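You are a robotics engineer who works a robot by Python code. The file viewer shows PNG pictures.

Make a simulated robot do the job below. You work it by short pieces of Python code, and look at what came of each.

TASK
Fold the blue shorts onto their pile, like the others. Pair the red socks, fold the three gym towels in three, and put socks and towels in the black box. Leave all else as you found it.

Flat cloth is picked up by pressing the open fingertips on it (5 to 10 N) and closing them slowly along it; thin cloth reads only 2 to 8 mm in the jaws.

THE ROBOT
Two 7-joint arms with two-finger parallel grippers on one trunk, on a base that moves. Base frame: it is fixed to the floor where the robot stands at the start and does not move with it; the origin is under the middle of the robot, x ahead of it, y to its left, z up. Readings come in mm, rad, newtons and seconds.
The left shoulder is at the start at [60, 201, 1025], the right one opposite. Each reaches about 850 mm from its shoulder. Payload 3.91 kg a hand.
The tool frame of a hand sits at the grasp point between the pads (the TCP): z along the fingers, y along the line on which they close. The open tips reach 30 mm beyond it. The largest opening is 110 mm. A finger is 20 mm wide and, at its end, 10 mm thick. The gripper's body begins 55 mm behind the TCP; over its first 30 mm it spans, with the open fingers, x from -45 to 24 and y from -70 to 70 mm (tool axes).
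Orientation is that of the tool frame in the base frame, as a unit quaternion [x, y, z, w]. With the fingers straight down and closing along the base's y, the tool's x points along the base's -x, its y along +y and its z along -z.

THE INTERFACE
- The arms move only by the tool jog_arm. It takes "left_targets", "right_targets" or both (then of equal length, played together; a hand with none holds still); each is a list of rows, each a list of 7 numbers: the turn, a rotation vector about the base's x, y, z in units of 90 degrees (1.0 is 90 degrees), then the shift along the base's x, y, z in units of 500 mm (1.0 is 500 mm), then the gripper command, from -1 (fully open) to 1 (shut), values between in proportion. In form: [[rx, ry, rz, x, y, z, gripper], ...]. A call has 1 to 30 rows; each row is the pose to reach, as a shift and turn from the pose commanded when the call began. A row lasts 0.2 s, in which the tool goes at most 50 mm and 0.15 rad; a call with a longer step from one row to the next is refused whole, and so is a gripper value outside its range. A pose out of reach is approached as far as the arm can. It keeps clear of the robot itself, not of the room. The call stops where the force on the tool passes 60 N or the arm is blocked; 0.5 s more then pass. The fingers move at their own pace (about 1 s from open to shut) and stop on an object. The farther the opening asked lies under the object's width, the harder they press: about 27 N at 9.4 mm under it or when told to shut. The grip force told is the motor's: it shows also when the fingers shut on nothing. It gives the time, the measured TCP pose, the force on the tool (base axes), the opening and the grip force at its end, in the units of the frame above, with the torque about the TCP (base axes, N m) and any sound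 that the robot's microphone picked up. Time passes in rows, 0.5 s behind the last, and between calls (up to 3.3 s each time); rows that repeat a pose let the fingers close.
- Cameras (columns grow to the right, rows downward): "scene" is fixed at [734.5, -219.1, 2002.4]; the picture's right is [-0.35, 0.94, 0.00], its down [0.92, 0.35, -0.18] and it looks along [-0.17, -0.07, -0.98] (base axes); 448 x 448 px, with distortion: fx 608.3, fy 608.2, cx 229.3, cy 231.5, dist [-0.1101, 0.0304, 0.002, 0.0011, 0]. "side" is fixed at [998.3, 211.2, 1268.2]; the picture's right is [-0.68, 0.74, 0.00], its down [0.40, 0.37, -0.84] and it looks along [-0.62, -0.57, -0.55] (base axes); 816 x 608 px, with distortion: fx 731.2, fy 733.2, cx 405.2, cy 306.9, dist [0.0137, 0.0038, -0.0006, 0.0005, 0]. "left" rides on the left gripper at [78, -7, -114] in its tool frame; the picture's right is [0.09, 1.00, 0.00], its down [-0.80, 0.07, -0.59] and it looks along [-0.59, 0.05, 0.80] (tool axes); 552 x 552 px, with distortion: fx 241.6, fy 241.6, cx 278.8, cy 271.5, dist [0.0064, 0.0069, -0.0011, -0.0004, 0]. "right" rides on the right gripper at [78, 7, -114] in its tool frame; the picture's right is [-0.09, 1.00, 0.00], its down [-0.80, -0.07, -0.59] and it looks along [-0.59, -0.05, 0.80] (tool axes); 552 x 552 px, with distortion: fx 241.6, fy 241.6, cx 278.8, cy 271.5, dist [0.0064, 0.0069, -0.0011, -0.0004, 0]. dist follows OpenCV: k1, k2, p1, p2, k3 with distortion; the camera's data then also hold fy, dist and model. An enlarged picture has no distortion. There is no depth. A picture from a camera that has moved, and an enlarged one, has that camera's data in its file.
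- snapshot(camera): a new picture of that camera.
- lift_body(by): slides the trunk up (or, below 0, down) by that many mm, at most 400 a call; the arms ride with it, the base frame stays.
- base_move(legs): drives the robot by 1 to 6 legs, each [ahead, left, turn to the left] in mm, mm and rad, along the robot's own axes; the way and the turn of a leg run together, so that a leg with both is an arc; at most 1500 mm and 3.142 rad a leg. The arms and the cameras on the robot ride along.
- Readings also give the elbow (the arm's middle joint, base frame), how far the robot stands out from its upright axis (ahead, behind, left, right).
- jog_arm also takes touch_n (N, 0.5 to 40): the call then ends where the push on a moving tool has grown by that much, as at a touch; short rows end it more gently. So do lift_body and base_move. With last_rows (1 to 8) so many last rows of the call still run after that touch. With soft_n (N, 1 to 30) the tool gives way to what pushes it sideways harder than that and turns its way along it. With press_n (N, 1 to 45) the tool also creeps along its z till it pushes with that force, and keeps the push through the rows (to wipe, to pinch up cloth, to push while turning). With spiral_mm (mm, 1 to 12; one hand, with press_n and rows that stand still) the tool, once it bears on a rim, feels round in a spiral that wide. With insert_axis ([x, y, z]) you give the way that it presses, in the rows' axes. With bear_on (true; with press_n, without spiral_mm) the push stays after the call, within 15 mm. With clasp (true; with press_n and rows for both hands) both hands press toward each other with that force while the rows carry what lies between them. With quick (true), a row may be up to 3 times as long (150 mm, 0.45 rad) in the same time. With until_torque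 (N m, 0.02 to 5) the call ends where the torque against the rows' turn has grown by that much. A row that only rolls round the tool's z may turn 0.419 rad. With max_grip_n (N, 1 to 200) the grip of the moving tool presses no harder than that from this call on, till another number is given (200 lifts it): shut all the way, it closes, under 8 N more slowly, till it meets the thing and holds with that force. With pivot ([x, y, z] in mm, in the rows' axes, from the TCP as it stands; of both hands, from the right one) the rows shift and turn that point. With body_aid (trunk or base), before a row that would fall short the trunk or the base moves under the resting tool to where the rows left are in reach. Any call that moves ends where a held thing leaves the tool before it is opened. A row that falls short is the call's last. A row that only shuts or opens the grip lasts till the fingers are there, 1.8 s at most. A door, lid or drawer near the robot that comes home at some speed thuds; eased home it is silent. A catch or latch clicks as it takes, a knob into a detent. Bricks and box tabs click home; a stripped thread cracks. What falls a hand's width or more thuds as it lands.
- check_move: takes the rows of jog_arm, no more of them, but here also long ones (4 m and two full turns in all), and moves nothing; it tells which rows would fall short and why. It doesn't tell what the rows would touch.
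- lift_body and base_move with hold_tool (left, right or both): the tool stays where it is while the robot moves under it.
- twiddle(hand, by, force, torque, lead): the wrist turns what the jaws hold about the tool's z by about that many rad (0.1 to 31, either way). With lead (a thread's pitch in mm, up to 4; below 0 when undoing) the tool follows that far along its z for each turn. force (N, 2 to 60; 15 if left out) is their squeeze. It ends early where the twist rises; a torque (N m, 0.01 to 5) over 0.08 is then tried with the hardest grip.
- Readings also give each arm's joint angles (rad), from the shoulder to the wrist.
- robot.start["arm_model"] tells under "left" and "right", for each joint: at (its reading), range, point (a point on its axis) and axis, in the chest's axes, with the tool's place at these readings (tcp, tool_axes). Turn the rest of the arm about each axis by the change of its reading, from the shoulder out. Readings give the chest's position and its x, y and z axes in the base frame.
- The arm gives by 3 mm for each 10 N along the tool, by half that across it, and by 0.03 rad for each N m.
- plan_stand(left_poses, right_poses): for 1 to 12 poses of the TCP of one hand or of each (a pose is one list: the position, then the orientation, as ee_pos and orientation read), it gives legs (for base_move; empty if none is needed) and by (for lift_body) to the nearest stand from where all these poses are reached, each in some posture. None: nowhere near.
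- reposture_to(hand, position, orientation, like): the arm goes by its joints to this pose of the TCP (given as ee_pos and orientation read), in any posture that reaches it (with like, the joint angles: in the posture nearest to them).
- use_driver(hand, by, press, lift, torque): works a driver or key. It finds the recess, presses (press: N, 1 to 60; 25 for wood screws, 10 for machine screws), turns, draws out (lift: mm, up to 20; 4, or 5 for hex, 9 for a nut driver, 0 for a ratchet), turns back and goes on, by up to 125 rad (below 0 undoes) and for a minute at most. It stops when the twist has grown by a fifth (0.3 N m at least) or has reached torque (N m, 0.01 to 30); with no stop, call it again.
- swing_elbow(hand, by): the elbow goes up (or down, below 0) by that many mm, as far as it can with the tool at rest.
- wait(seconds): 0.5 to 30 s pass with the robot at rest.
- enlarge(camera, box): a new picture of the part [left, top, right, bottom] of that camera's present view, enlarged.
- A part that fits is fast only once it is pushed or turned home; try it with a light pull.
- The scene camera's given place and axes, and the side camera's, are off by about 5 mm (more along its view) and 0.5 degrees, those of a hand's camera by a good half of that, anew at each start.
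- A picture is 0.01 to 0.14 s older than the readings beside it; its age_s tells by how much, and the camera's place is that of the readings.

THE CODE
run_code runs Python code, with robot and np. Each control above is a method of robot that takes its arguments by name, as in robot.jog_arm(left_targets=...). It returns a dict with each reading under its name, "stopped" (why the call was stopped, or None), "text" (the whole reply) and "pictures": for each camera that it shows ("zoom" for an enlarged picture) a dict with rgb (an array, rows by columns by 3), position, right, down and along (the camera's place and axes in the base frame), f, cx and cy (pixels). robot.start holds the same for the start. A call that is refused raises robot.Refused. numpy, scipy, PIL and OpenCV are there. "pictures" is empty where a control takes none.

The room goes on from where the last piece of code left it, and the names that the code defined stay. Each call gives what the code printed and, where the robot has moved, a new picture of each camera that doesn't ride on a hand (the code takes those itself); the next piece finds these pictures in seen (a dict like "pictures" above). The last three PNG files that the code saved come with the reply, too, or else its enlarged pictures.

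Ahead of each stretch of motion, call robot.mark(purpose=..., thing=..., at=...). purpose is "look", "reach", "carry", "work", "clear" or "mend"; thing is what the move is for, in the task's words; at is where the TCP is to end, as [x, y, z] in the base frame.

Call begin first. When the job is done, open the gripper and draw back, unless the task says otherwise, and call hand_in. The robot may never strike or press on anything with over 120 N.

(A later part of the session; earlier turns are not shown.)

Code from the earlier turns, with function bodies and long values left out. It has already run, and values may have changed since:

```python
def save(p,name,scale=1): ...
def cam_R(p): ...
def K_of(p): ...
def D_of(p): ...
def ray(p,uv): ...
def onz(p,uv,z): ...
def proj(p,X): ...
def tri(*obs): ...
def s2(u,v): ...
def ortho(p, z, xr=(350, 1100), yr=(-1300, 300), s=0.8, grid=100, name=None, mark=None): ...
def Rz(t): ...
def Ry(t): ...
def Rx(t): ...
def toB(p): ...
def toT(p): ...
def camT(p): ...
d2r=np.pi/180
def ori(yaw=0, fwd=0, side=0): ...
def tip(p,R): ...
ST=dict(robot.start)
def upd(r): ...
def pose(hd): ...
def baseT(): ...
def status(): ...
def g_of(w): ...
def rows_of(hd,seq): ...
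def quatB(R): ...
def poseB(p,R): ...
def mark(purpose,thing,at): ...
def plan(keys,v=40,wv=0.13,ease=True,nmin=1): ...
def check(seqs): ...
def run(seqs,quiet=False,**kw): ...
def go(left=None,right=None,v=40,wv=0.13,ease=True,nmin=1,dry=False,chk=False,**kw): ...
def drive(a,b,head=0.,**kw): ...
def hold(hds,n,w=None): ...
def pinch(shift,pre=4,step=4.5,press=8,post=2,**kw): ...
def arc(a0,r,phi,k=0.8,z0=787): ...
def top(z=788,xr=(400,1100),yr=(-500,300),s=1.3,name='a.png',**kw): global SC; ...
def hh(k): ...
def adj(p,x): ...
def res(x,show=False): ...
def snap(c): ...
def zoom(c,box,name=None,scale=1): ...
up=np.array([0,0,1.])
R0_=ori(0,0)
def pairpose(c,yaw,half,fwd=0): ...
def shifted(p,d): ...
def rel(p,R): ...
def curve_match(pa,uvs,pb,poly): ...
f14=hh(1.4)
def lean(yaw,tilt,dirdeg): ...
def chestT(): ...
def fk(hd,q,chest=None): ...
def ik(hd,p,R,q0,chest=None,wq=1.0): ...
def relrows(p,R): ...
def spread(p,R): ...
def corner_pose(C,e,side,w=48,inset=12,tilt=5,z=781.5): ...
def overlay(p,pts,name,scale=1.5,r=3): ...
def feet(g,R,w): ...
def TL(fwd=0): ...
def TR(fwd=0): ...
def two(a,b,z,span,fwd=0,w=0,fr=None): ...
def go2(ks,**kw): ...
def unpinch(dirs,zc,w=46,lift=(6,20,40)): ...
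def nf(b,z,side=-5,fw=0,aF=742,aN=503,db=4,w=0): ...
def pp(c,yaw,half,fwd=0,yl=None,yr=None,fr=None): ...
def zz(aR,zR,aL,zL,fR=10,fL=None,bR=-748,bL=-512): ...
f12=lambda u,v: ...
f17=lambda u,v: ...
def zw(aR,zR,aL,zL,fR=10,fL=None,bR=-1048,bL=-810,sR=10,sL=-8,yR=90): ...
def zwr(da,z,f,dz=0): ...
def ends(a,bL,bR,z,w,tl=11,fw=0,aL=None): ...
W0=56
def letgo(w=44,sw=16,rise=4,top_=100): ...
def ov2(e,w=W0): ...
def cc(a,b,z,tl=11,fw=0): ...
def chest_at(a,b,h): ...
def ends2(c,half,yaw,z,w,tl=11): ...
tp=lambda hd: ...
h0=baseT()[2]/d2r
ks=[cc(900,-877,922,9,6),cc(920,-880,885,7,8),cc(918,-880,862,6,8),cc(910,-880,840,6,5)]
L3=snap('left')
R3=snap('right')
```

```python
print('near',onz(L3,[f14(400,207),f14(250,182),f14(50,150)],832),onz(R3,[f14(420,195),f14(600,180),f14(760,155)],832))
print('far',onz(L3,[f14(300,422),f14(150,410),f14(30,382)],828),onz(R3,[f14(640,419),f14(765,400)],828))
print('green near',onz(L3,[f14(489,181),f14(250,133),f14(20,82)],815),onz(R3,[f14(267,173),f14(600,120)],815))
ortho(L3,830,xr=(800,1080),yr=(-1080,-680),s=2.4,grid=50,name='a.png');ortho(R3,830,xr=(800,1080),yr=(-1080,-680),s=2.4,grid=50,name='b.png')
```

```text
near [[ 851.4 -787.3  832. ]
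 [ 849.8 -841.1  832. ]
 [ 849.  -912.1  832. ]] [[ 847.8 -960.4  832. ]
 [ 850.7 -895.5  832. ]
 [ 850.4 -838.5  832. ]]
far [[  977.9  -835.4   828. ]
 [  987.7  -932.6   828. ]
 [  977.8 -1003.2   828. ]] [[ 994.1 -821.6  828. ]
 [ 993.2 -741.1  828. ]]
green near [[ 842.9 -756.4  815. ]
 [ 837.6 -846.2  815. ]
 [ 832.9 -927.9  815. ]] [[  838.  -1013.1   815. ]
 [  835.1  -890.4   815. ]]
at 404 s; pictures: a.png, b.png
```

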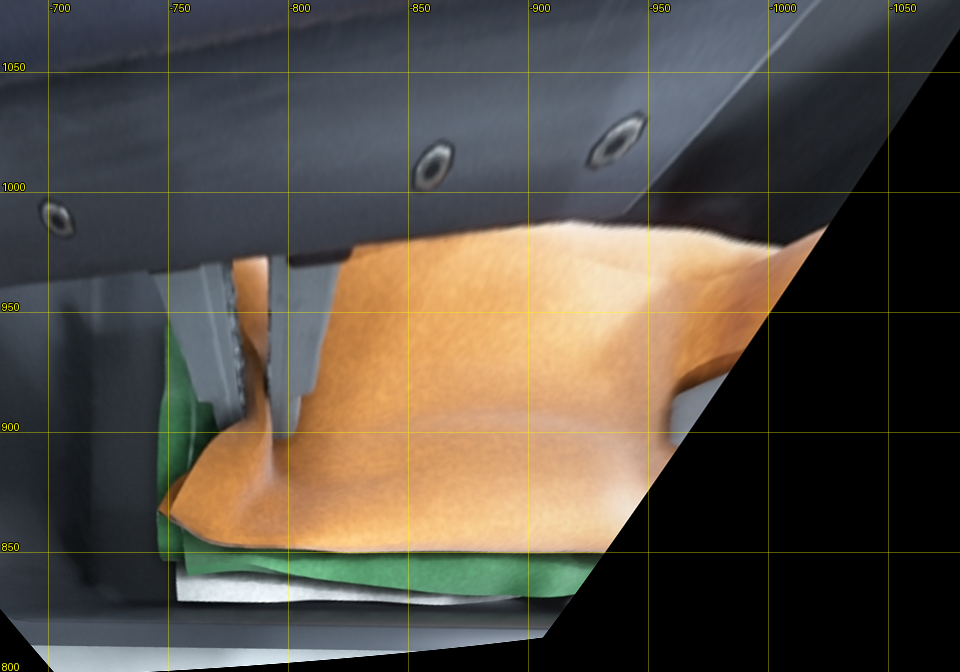

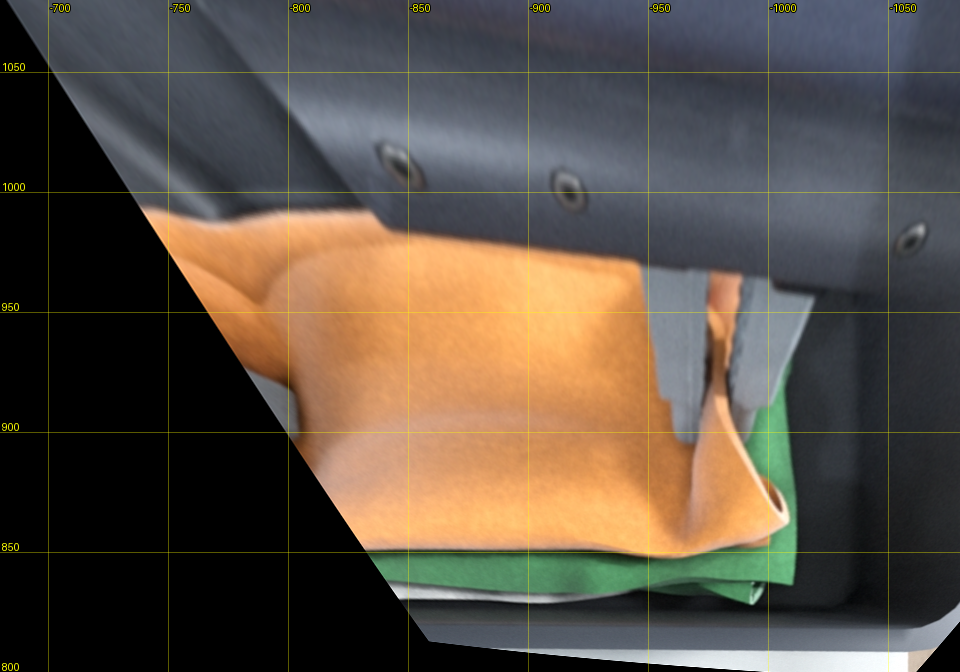

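```python
zl=zoom('left',[170,80,390,300],'a.png',1.7);zr=zoom('right',[180,90,390,300],'b.png',1.7);zr2=zoom('right',[352,70,552,310],'c.png',1.7)
```

```text
at 404 s; pictures: a.png, b.png, c.png
```

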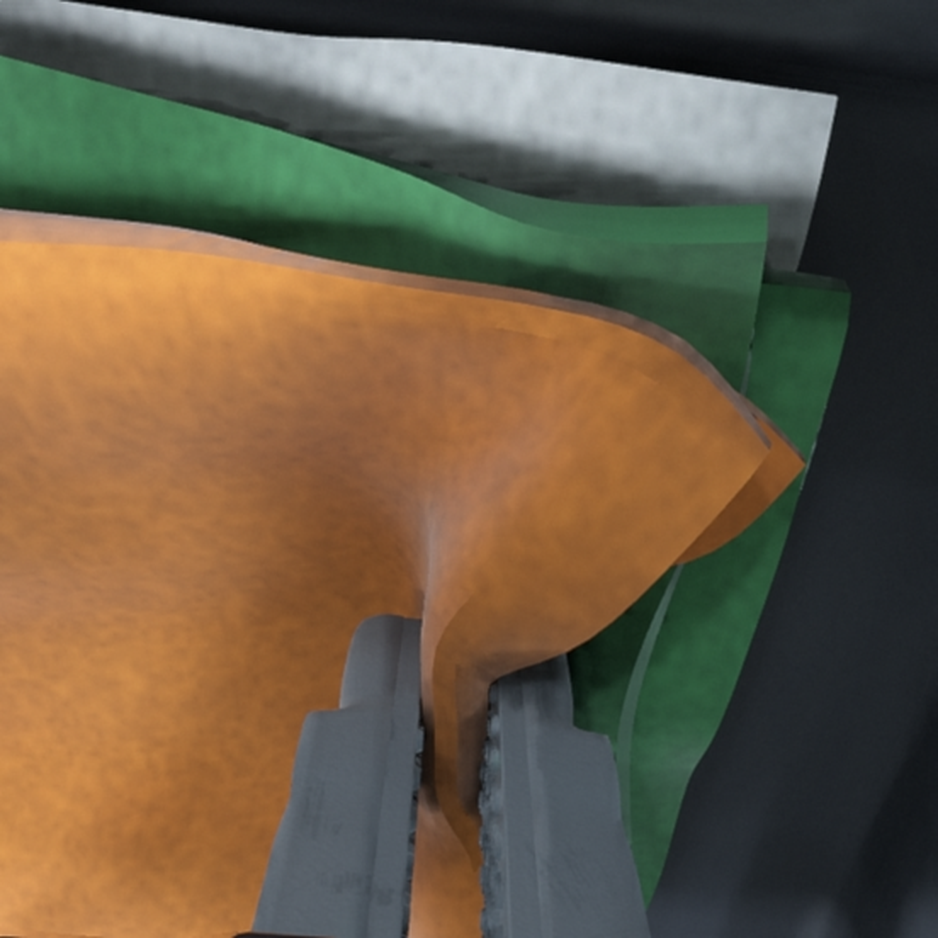

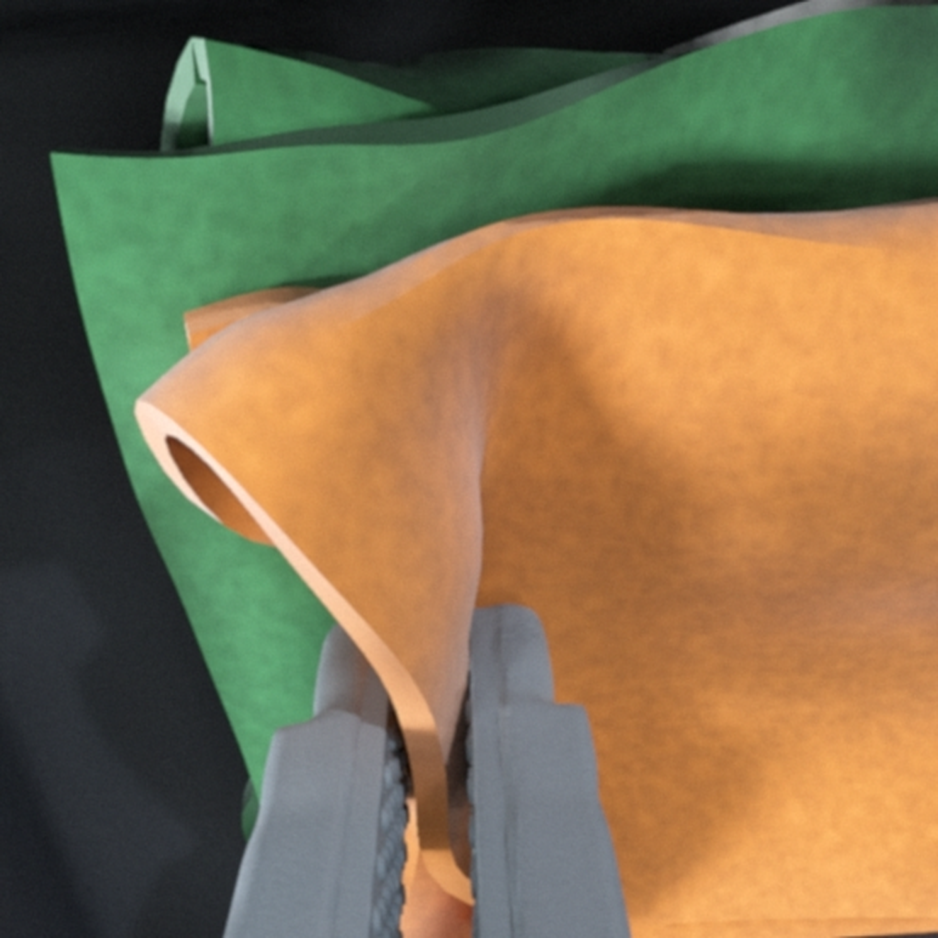

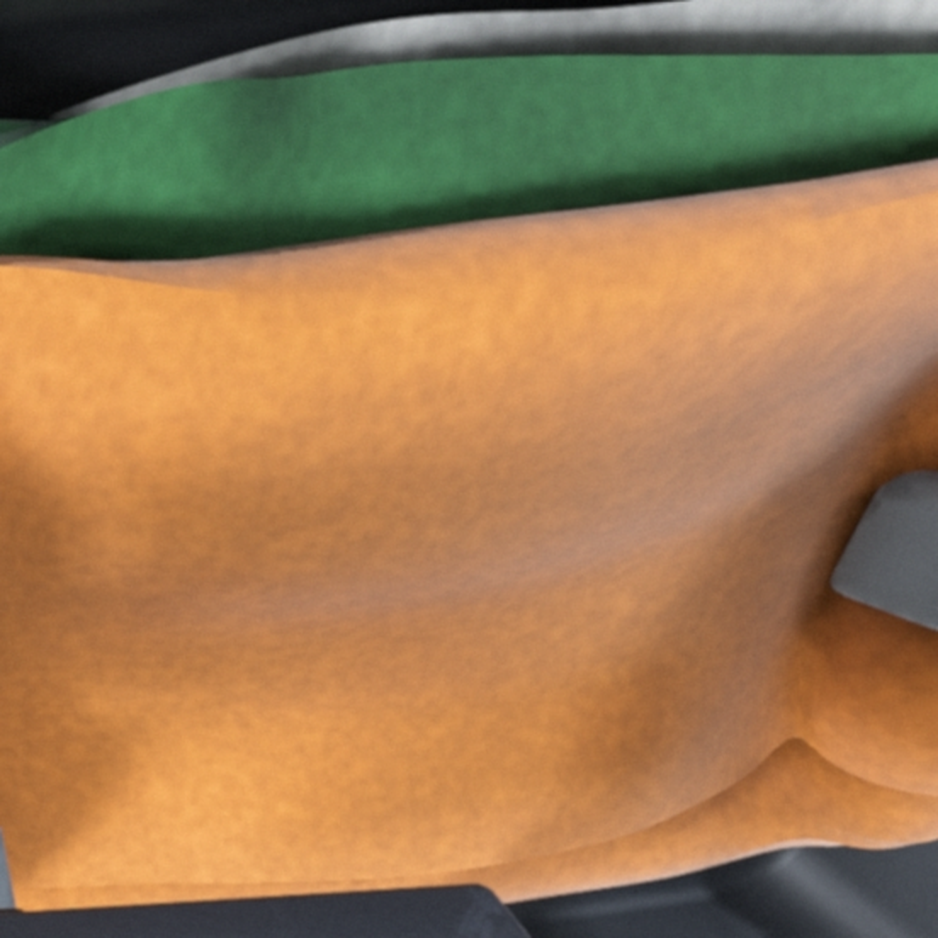

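```python
mark('clear','gym towels',[908,-745,955])
letgo(w=44,sw=25,rise=6,top_=90)
L3=snap('left');R3=snap('right');save(L3,'a.png',1.4);save(R3,'b.png',1.4)
```

```text
note: ["left joints allow a turn about the tool's z of: [3.665, -3.142]", "right joints allow a turn about the tool's z of: [3.665, -3.142]"]
t 407.5 stopped None base [ 295. -736.] 0.011 chest z 1095.9
  left tcp [ 905.8 -737.9  956.7] tip [ 907.8 -740.9  926.9] z [0.07, -0.1, -0.99] y [0.0, 0.99, -0.1] w 43.7 F [-0.7 -0.6 -0.2] gf 0.0 q [-0.56, 1.13, -0.45, 1.01, 0.17, 1.07, 0.25] elb [615.0, -635.0, 1286.0]
  right tcp [  906.5 -1022.2   955.9] tip [  908.3 -1019.1   926.1] z [0.06, 0.1, -0.99] y [0.0, 0.99, 0.11] w 44.4 F [-0.4  0.3 -0.3] gf 0.0 q [0.0, 0.86, -0.29, 1.14, -0.02, 1.05, -0.17] elb [614.0, -1011.0, 1303.0]
at 408 s; pictures: scene, side, a.png, b.png
```

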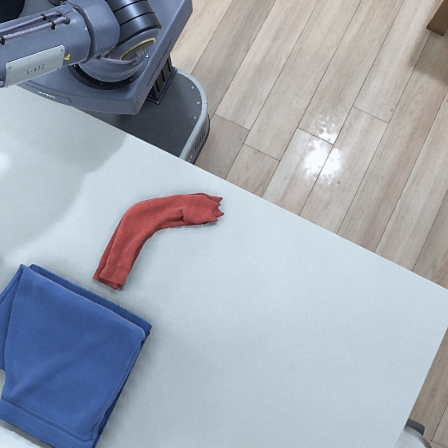

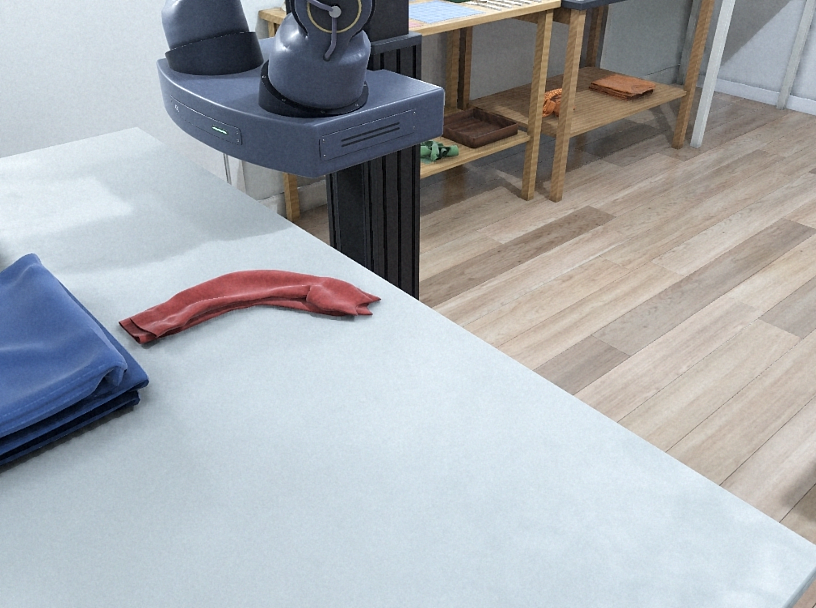

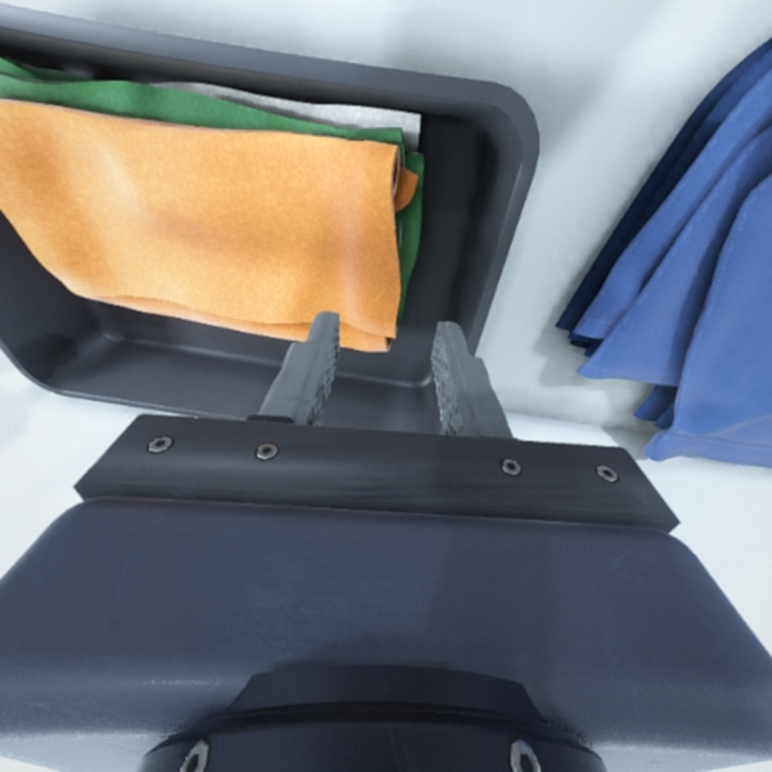

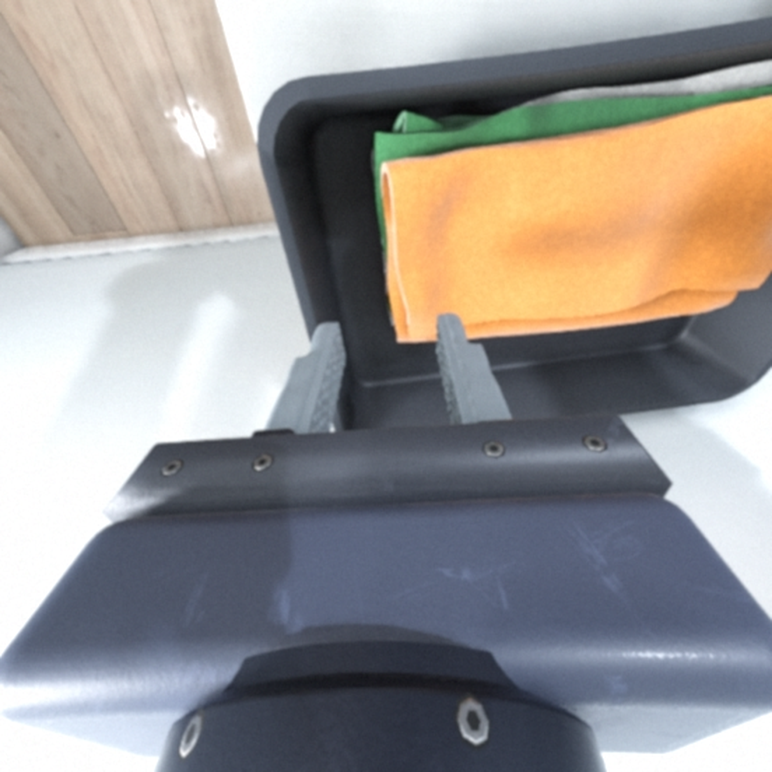

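```python
zl=zoom('left',[170,60,380,270],'a.png',1.7);zr=zoom('right',[230,60,440,270],'b.png',1.7);zr2=zoom('right',[372,40,552,260],'c.png',1.7)
print('left far corner',tri((L3,f14(388,350)),(R3,f14(735,296))))
print('right far',tri((L3,f14(72,291)),(R3,f14(398,341))))
```

```text
left far corner (array([ 966.7, -747.5,  850.1]), [3.8, 3.8])
right far (array([  968.6, -1009.1,   835.2]), [1.8, 1.8])
at 408 s; pictures: a.png, b.png, c.png
```

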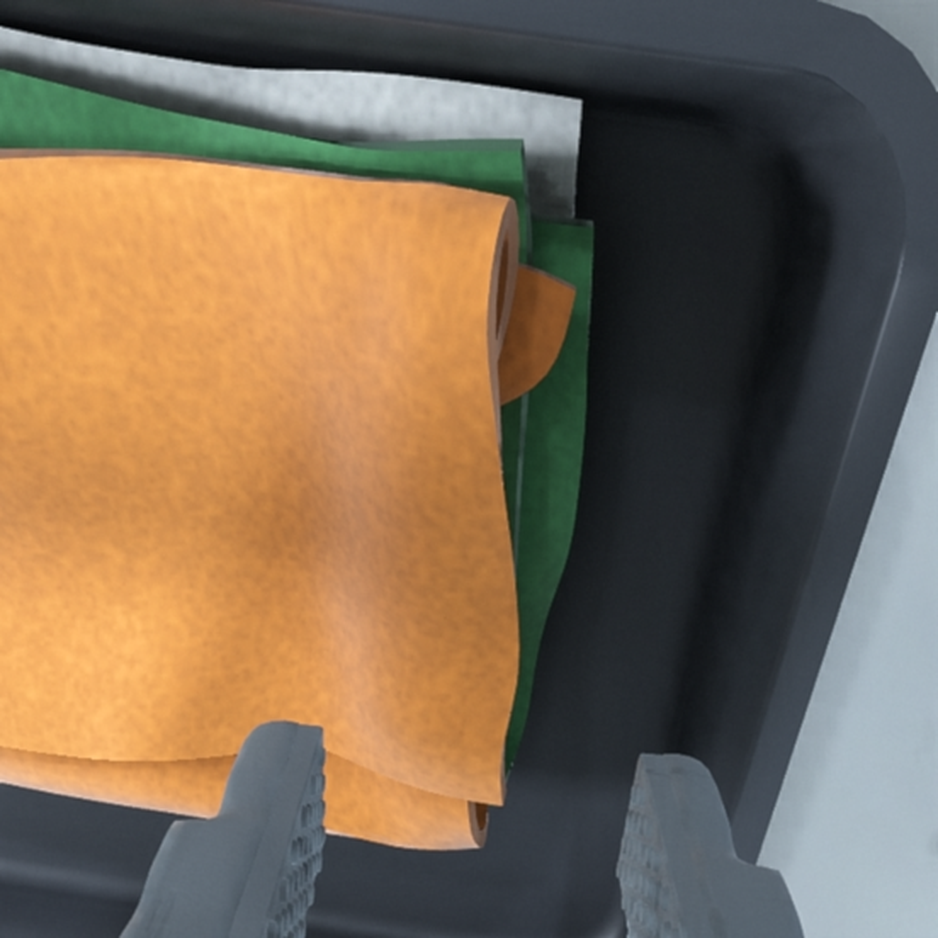

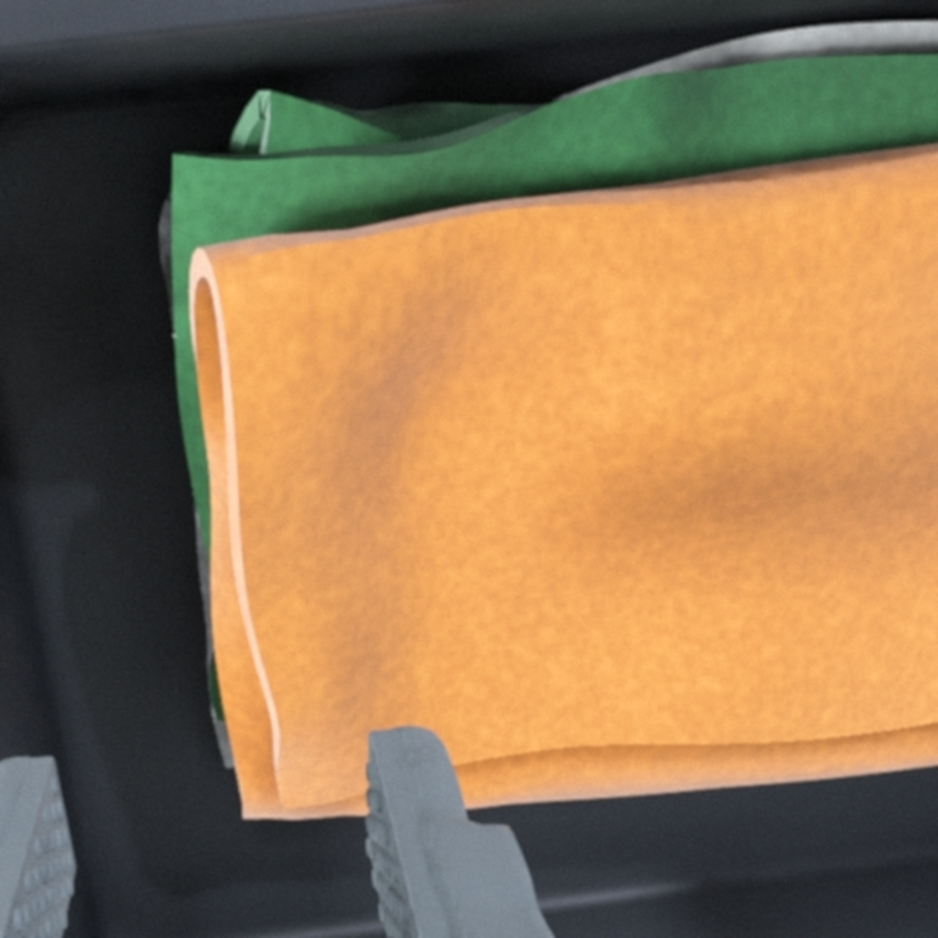

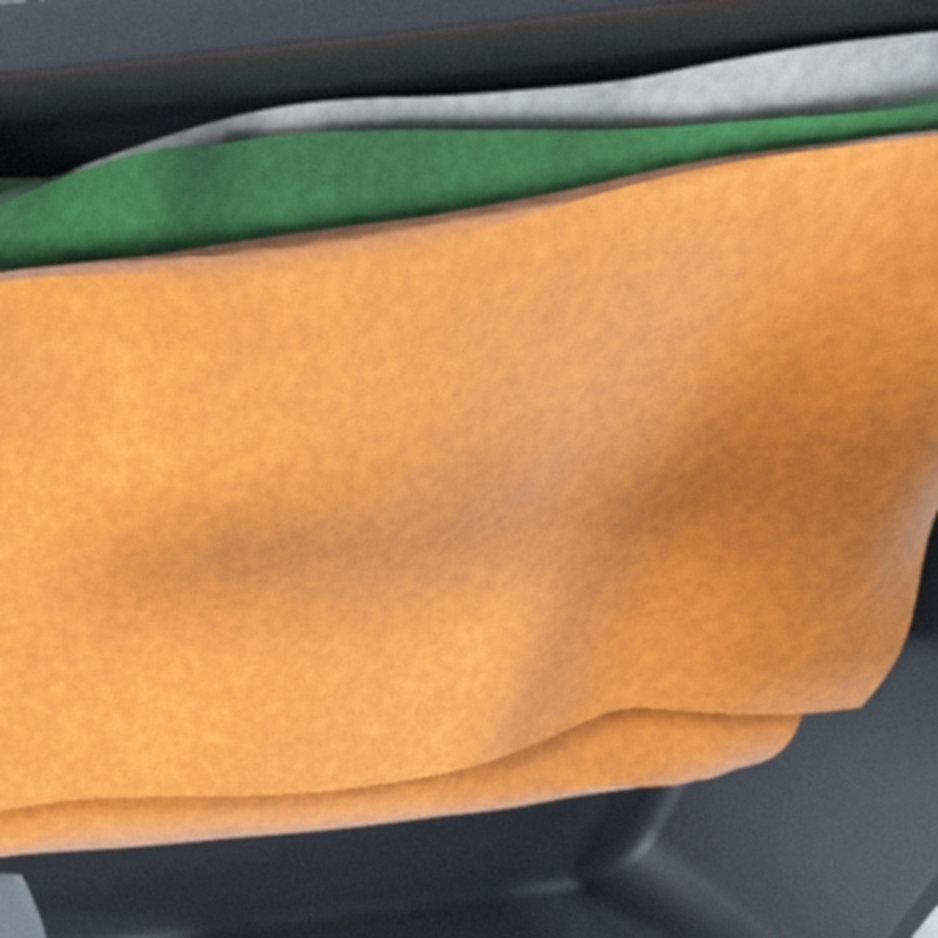

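```python
print('top corner L',tri((zl,f17(503,803)),(zr2,f17(865,706))))
print('fold1 corner L',tri((zl,f17(481,846)),(zr2,f17(787,745))))
zl2=zoom('left',[0,50,200,250],'a.png',1.7)
print('bottom layer corner L',onz(zl,f17(574,288),815),onz(zl,f17(500,403),822),'near top corner',onz(zl,f17(512,198),840))
print('right end',onz(zr,[f17(205,250),f17(243,818)],833),onz(zr,f17(282,806),840))
```

```text
top corner L (array([ 954.3, -742.4,  856.5]), [0.4, 0.4])
fold1 corner L (array([ 969.5, -746.7,  849.5]), [2.3, 2.3])
bottom layer corner L [ 858.8 -741.4  815. ] [ 879.8 -753.7  822. ] near top corner [ 842.6 -753.3  840. ]
right end [[  849.8 -1006.4   833. ]
 [  973.1 -1008.9   833. ]] [ 966.5 -999.5  840. ]
at 408 s; pictures: a.png
```

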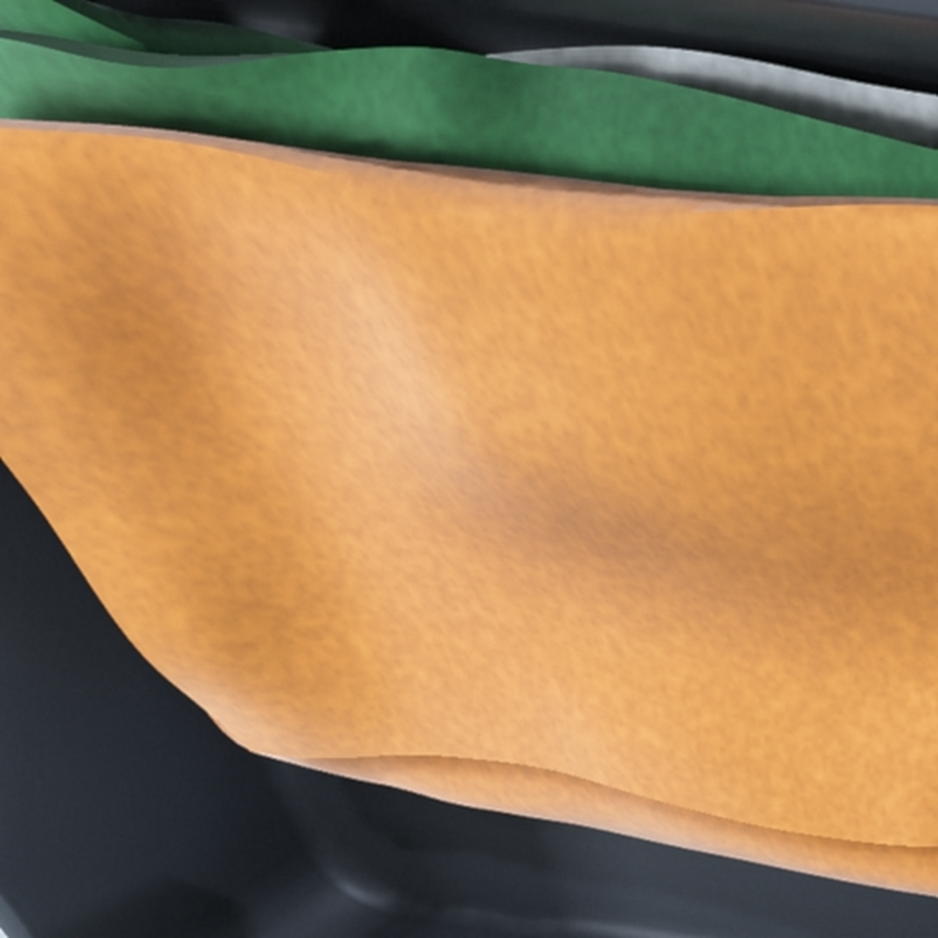

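```python
e=ends(915,-770,-985,850,14,3,2)
mark('work','gym towels',ends(915,-770,-985,825,14,3,2)[0][0])
go2([ends(912,-765,-992,885,18,4,3),e],v=22,quiet=True)
p1,R1=pose('left');p2,R2=pose('right')
r=run({'left':[(p1-up*z,R1,14) for z in(7,13,18,21,23,24,24,24)],'right':[(p2-up*z,R2,14) for z in(7,13,18,21,23,24,24,24)]})
```

```text
note: ["left joints allow a turn about the tool's z of: [3.665, -2.967]", "right joints allow a turn about the tool's z of: [3.491, -3.316]"]
  note: ['left_mean force: [-1.0, 0.36, 1.68]', 'right_mean force: [-0.25, -0.54, 1.35]', "left joints allow a turn about the tool's z of: [3.665, -2.967]", "right joints allow a turn about the tool's z of: [3.491, -3.316]"]
t 411.3 stopped None base [ 295. -736.] 0.011 chest z 1095.9
  left tcp [ 914.5 -768.3  856.9] tip [ 915.3 -770.   827. ] z [0.03, -0.05, -1.0] y [0.01, 1.0, -0.05] w 13.3 F [-1.   0.4  1.8] gf 0.1 q [-0.52, 1.4, -0.43, 0.82, 0.16, 1.04, 0.3] elb [645.0, -665.0, 1207.0]
  right tcp [ 913.9 -986.3  856.3] tip [ 915.  -984.8  826.4] z [0.04, 0.05, -1.0] y [0.0, 1.0, 0.05] w 14.4 F [-0.1 -0.6  1.3] gf 0.0 q [-0.02, 1.07, -0.3, 1.13, -0.04, 0.89, -0.08] elb [655.0, -984.0, 1251.0]
at 411 s; pictures: scene, side
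```

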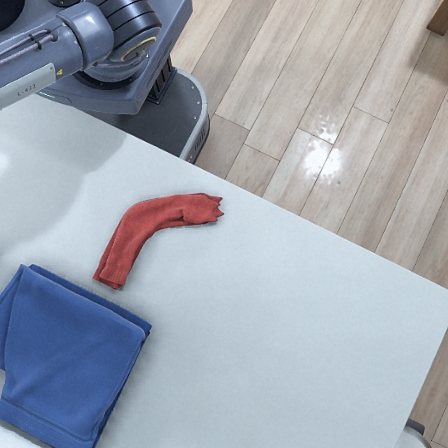

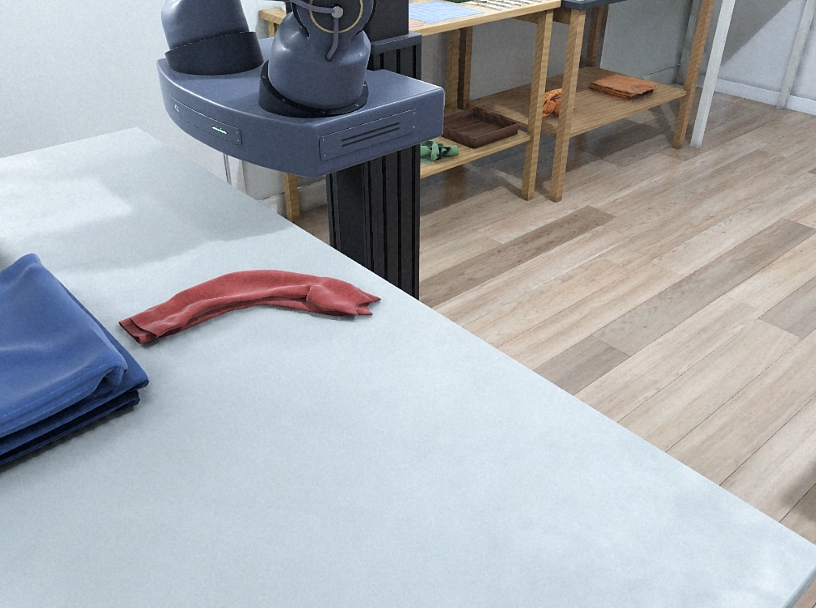

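```python
p1,R1=pose('left');p2,R2=pose('right')
r=run({'left':[(p1-up*z,R1,14) for z in(2,4,4,4,4,4)],'right':[(p2-up*z,R2,14) for z in(2,4,4,4,4,4)]},press_n=7)
L3=snap('left');R3=snap('right');save(L3,'a.png',1.6);save(R3,'b.png',1.6)
```

```text
note: ['left_mean force: [-1.28, 1.1, 4.77]', 'right_mean force: [-0.16, -0.93, 3.48]', "left joints allow a turn about the tool's z of: [3.665, -2.967]", "right joints allow a turn about the tool's z of: [3.491, -3.316]"]
t 413.0 stopped None base [ 295. -736.] 0.011 chest z 1096.0
  left tcp [ 914.9 -768.5  850.6] tip [ 915.7 -770.2  820.7] z [0.03, -0.05, -1.0] y [0.01, 1.0, -0.05] w 13.3 F [-1.7  0.8  5.5] gf 0.0 q [-0.51, 1.41, -0.43, 0.81, 0.16, 1.04, 0.31] elb [646.0, -666.0, 1202.0]
  right tcp [ 914.1 -986.3  848.8] tip [ 915.2 -984.8  818.9] z [0.04, 0.05, -1.0] y [0.0, 1.0, 0.05] w 14.4 F [-0.  -0.9  4.1] gf 0.0 q [-0.02, 1.09, -0.3, 1.12, -0.04, 0.88, -0.09] elb [658.0, -984.0, 1246.0]
at 413 s; pictures: scene, side, a.png, b.png
```

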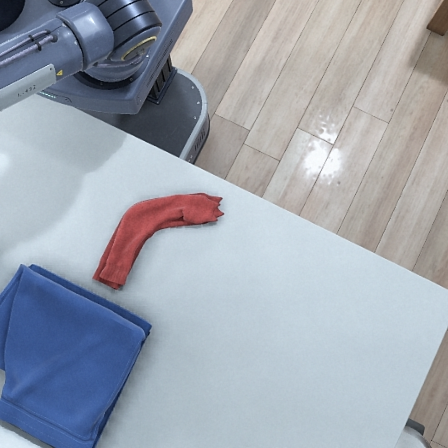

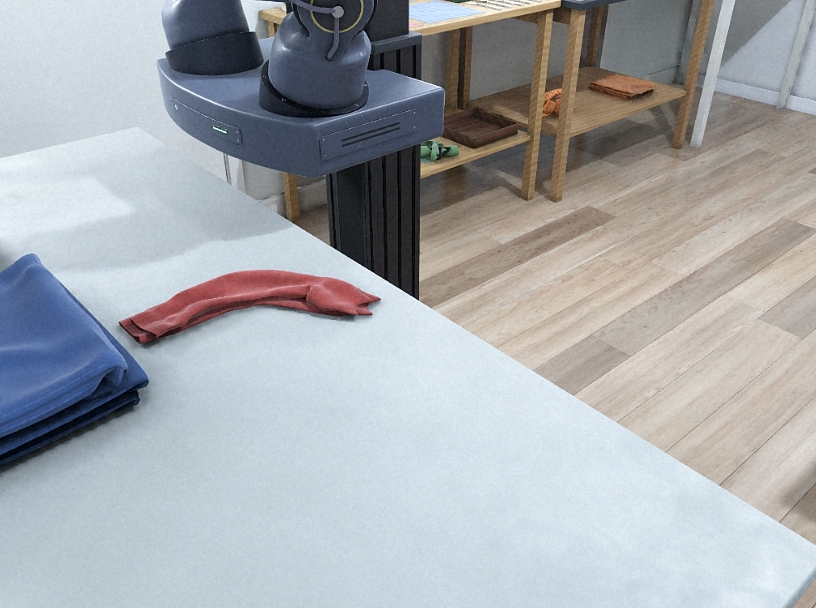

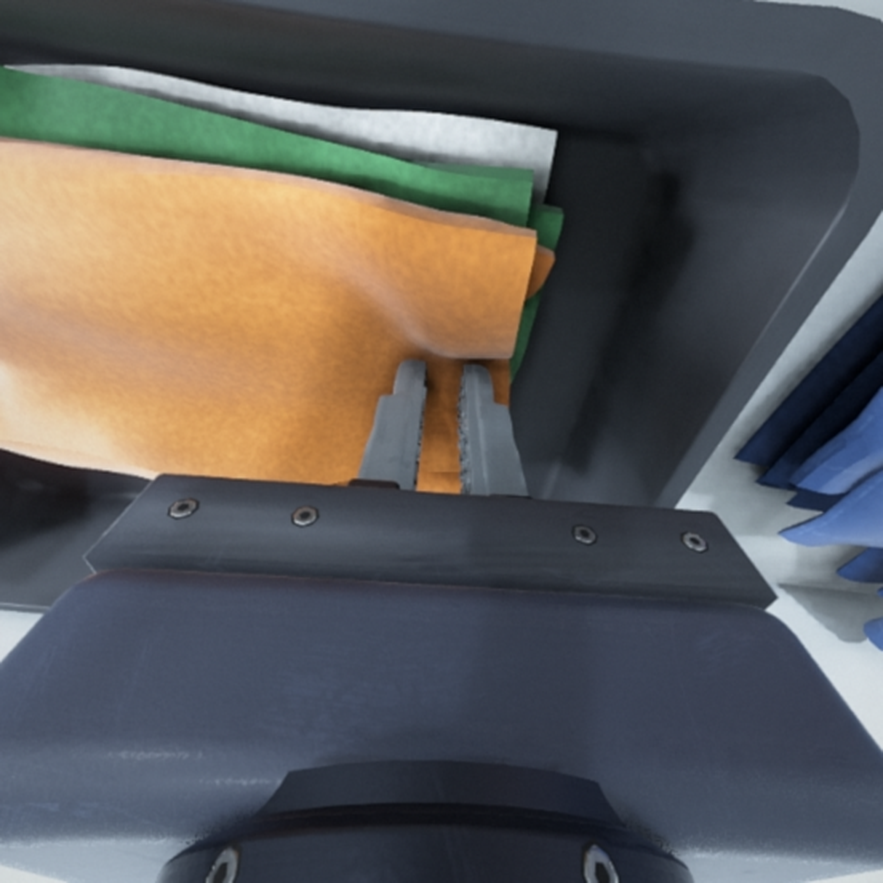

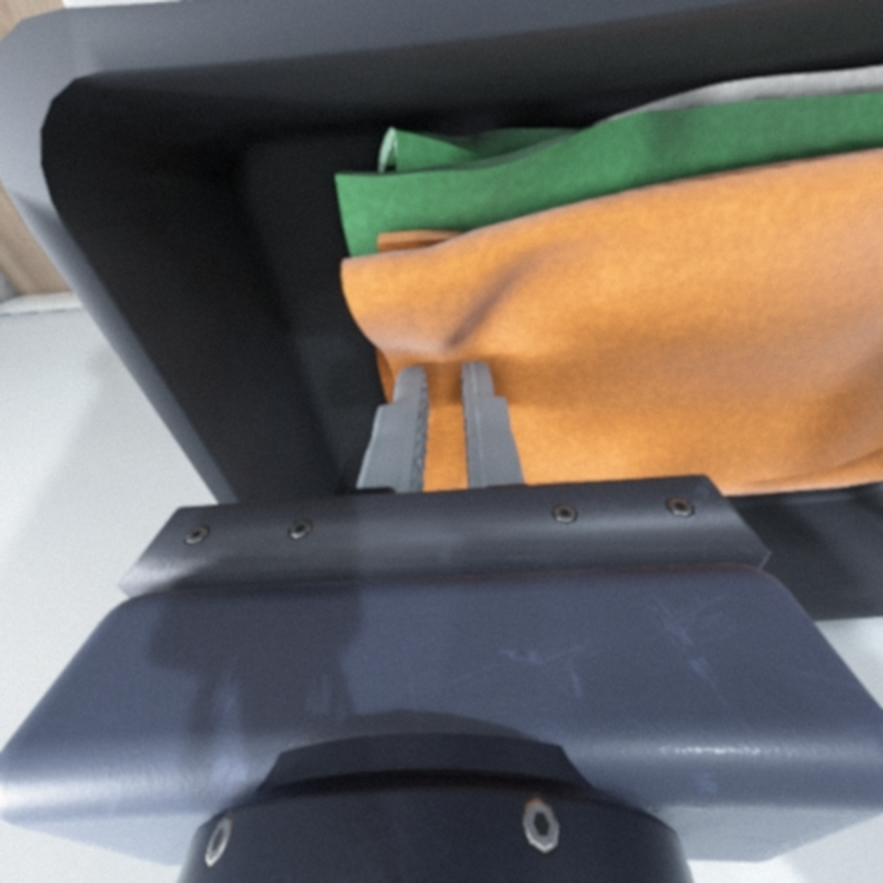

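```python
RS=ori(-118);gS=np.array([601,-408.,783]);WS=58
kl=[(tip([912,-770,865],R0_),ori(0,2,-3),20),(tip([880,-720,915],R0_),ori(-18,0,0),35),(tip([730,-540,915],R0_),ori(-72),WS),(tip(gS+[8,-10,95],RS),ori(-112),WS),(tip(gS+up*55,RS),RS,WS)]
kr=[(tip([912,-985,865],R0_),ori(0,2,3),20),(tip([890,-990,915],R0_),R0_,35),(tip([800,-1010,960],R0_),R0_,60),(tip([715,-1030,985],R0_),R0_,80),(tip([700,-1035,990],R0_),R0_,80)]
RB_=ori(0,26)
q=go(left=kl+[(tip(gS,RS),RS,WS)],right=kr+[kr[-1]],dry=True)
q=go(left=kl+[(tip(gS,RS),RS,WS),(tip([640,-470,990],RS),ori(-90),0),(tip([900,-760,1030],RB_),ori(-15,20),0),(tip([1018,-900,965],RB_),RB_,0),(tip([1018,-765,805],RB_),RB_,0)],dry=True)
```

```text
check 20 rows: every row is in reach
check 58 rows: left hand would fall short: row 26, 27, 28 (row 26: joint 4 at its end (1 is at the shoulder); short by 35.0 mm and 0.07 rad; another posture of the arm reaches the last pose; with body_aid the robot looks for a place from which the rows are in reach)
at 413 s; pictures: scene, side
```

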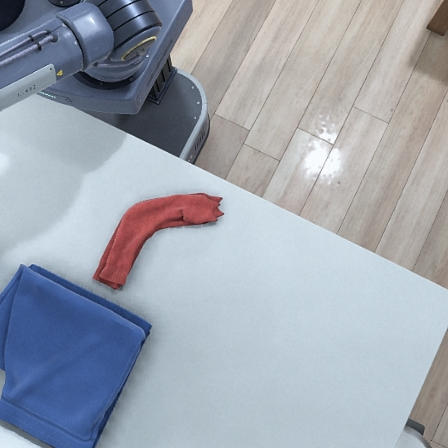

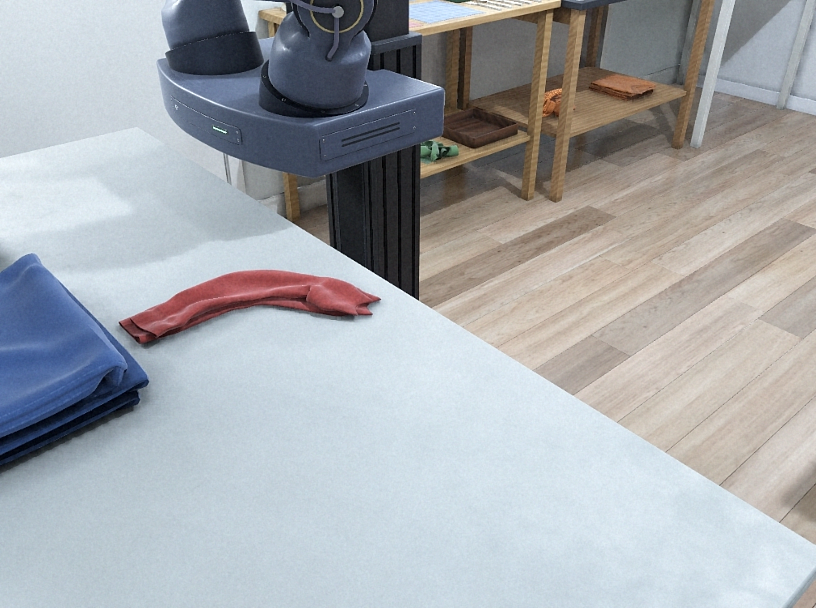

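```python
RB1=ori(0,26,-17);RB2=ori(0,26,-10)
q=go(left=[(tip([1000,-850,1010],RB1),RB1,14),(tip([1018,-880,950],RB1),RB1,14),(tip([1018,-830,880],RB1),RB1,14),(tip([1018,-765,808],RB2),RB2,14)],dry=True)
for pt,R in(([1018,-880,950],RB1),([1005,-860,1020],RB1),([1018,-765,808],RB2)):
    qq,err=ik('left',tip(pt,R),R,ST['left_joint angles']);print(qq.round(2),round(err,1))
```

```text
check 19 rows: every row is in reach
[-0.6  1.4 -0.4  0.5  0.2  0.9  0.5] 0.0
[-0.6  1.3 -0.5  0.6  0.2  0.9  0.5] 0.0
[-0.4  1.5 -0.4  0.8  0.2  0.5  0.3] 0.0
at 413 s; pictures: scene, side
```

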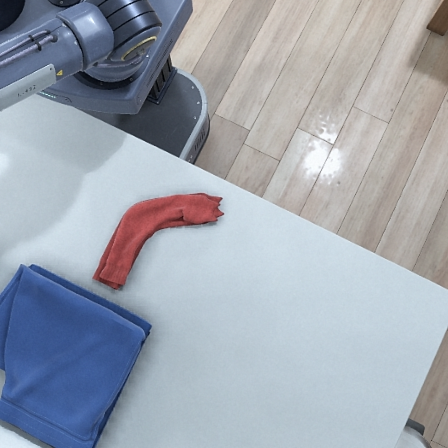

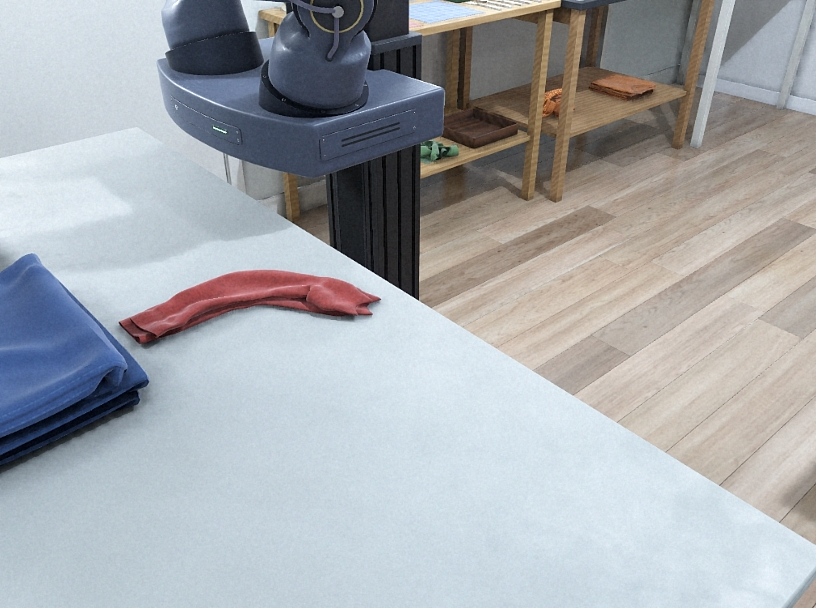

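```python
mark('reach','red socks',tip(gS,RS))
go(left=kl[:2],right=kr[:2],v=25,quiet=True)
L3=snap('left');R3=snap('right');save(L3,'b.png',1.4);save(R3,'c.png',1.4)
go(left=kl[2:],right=kr[2:],v=38,wv=0.14)
L5=snap('left');overlay(L5,feet(gS+up*6,RS,WS),'a.png')
```

```text
note: ["left joints allow a turn about the tool's z of: [3.491, -3.316]", "right joints allow a turn about the tool's z of: [3.491, -3.316]"]
  note: ["left joints allow a turn about the tool's z of: [1.396, -6.283]", "right joints allow a turn about the tool's z of: [4.189, -3.142]"]
t 419.0 stopped None base [ 295. -736.] 0.011 chest z 1095.8
  left tcp [ 600.8 -408.8  867.8] tip [ 600.6 -408.9  837.8] z [-0.01, -0.0, -1.0] y [0.88, -0.47, -0.01] w 58.5 F [-0.5 -0.7 -0.2] gf 0.1 q [0.21, 0.47, -0.29, 2.26, -0.6, 0.33, -1.98] elb [500.0, -400.0, 1369.0]
  right tcp [  699.6 -1033.9  1019.8] tip [  699.7 -1034.    989.8] z [0.0, -0.0, -1.0] y [-0.0, 1.0, -0.0] w 80.3 F [-0.1  0.2 -0.1] gf 0.0 q [-0.24, 0.26, -0.46, 1.91, -0.28, 0.93, -0.03] elb [445.0, -1028.0, 1410.0]
at 419 s; pictures: scene, side, b.png, c.png, a.png
```

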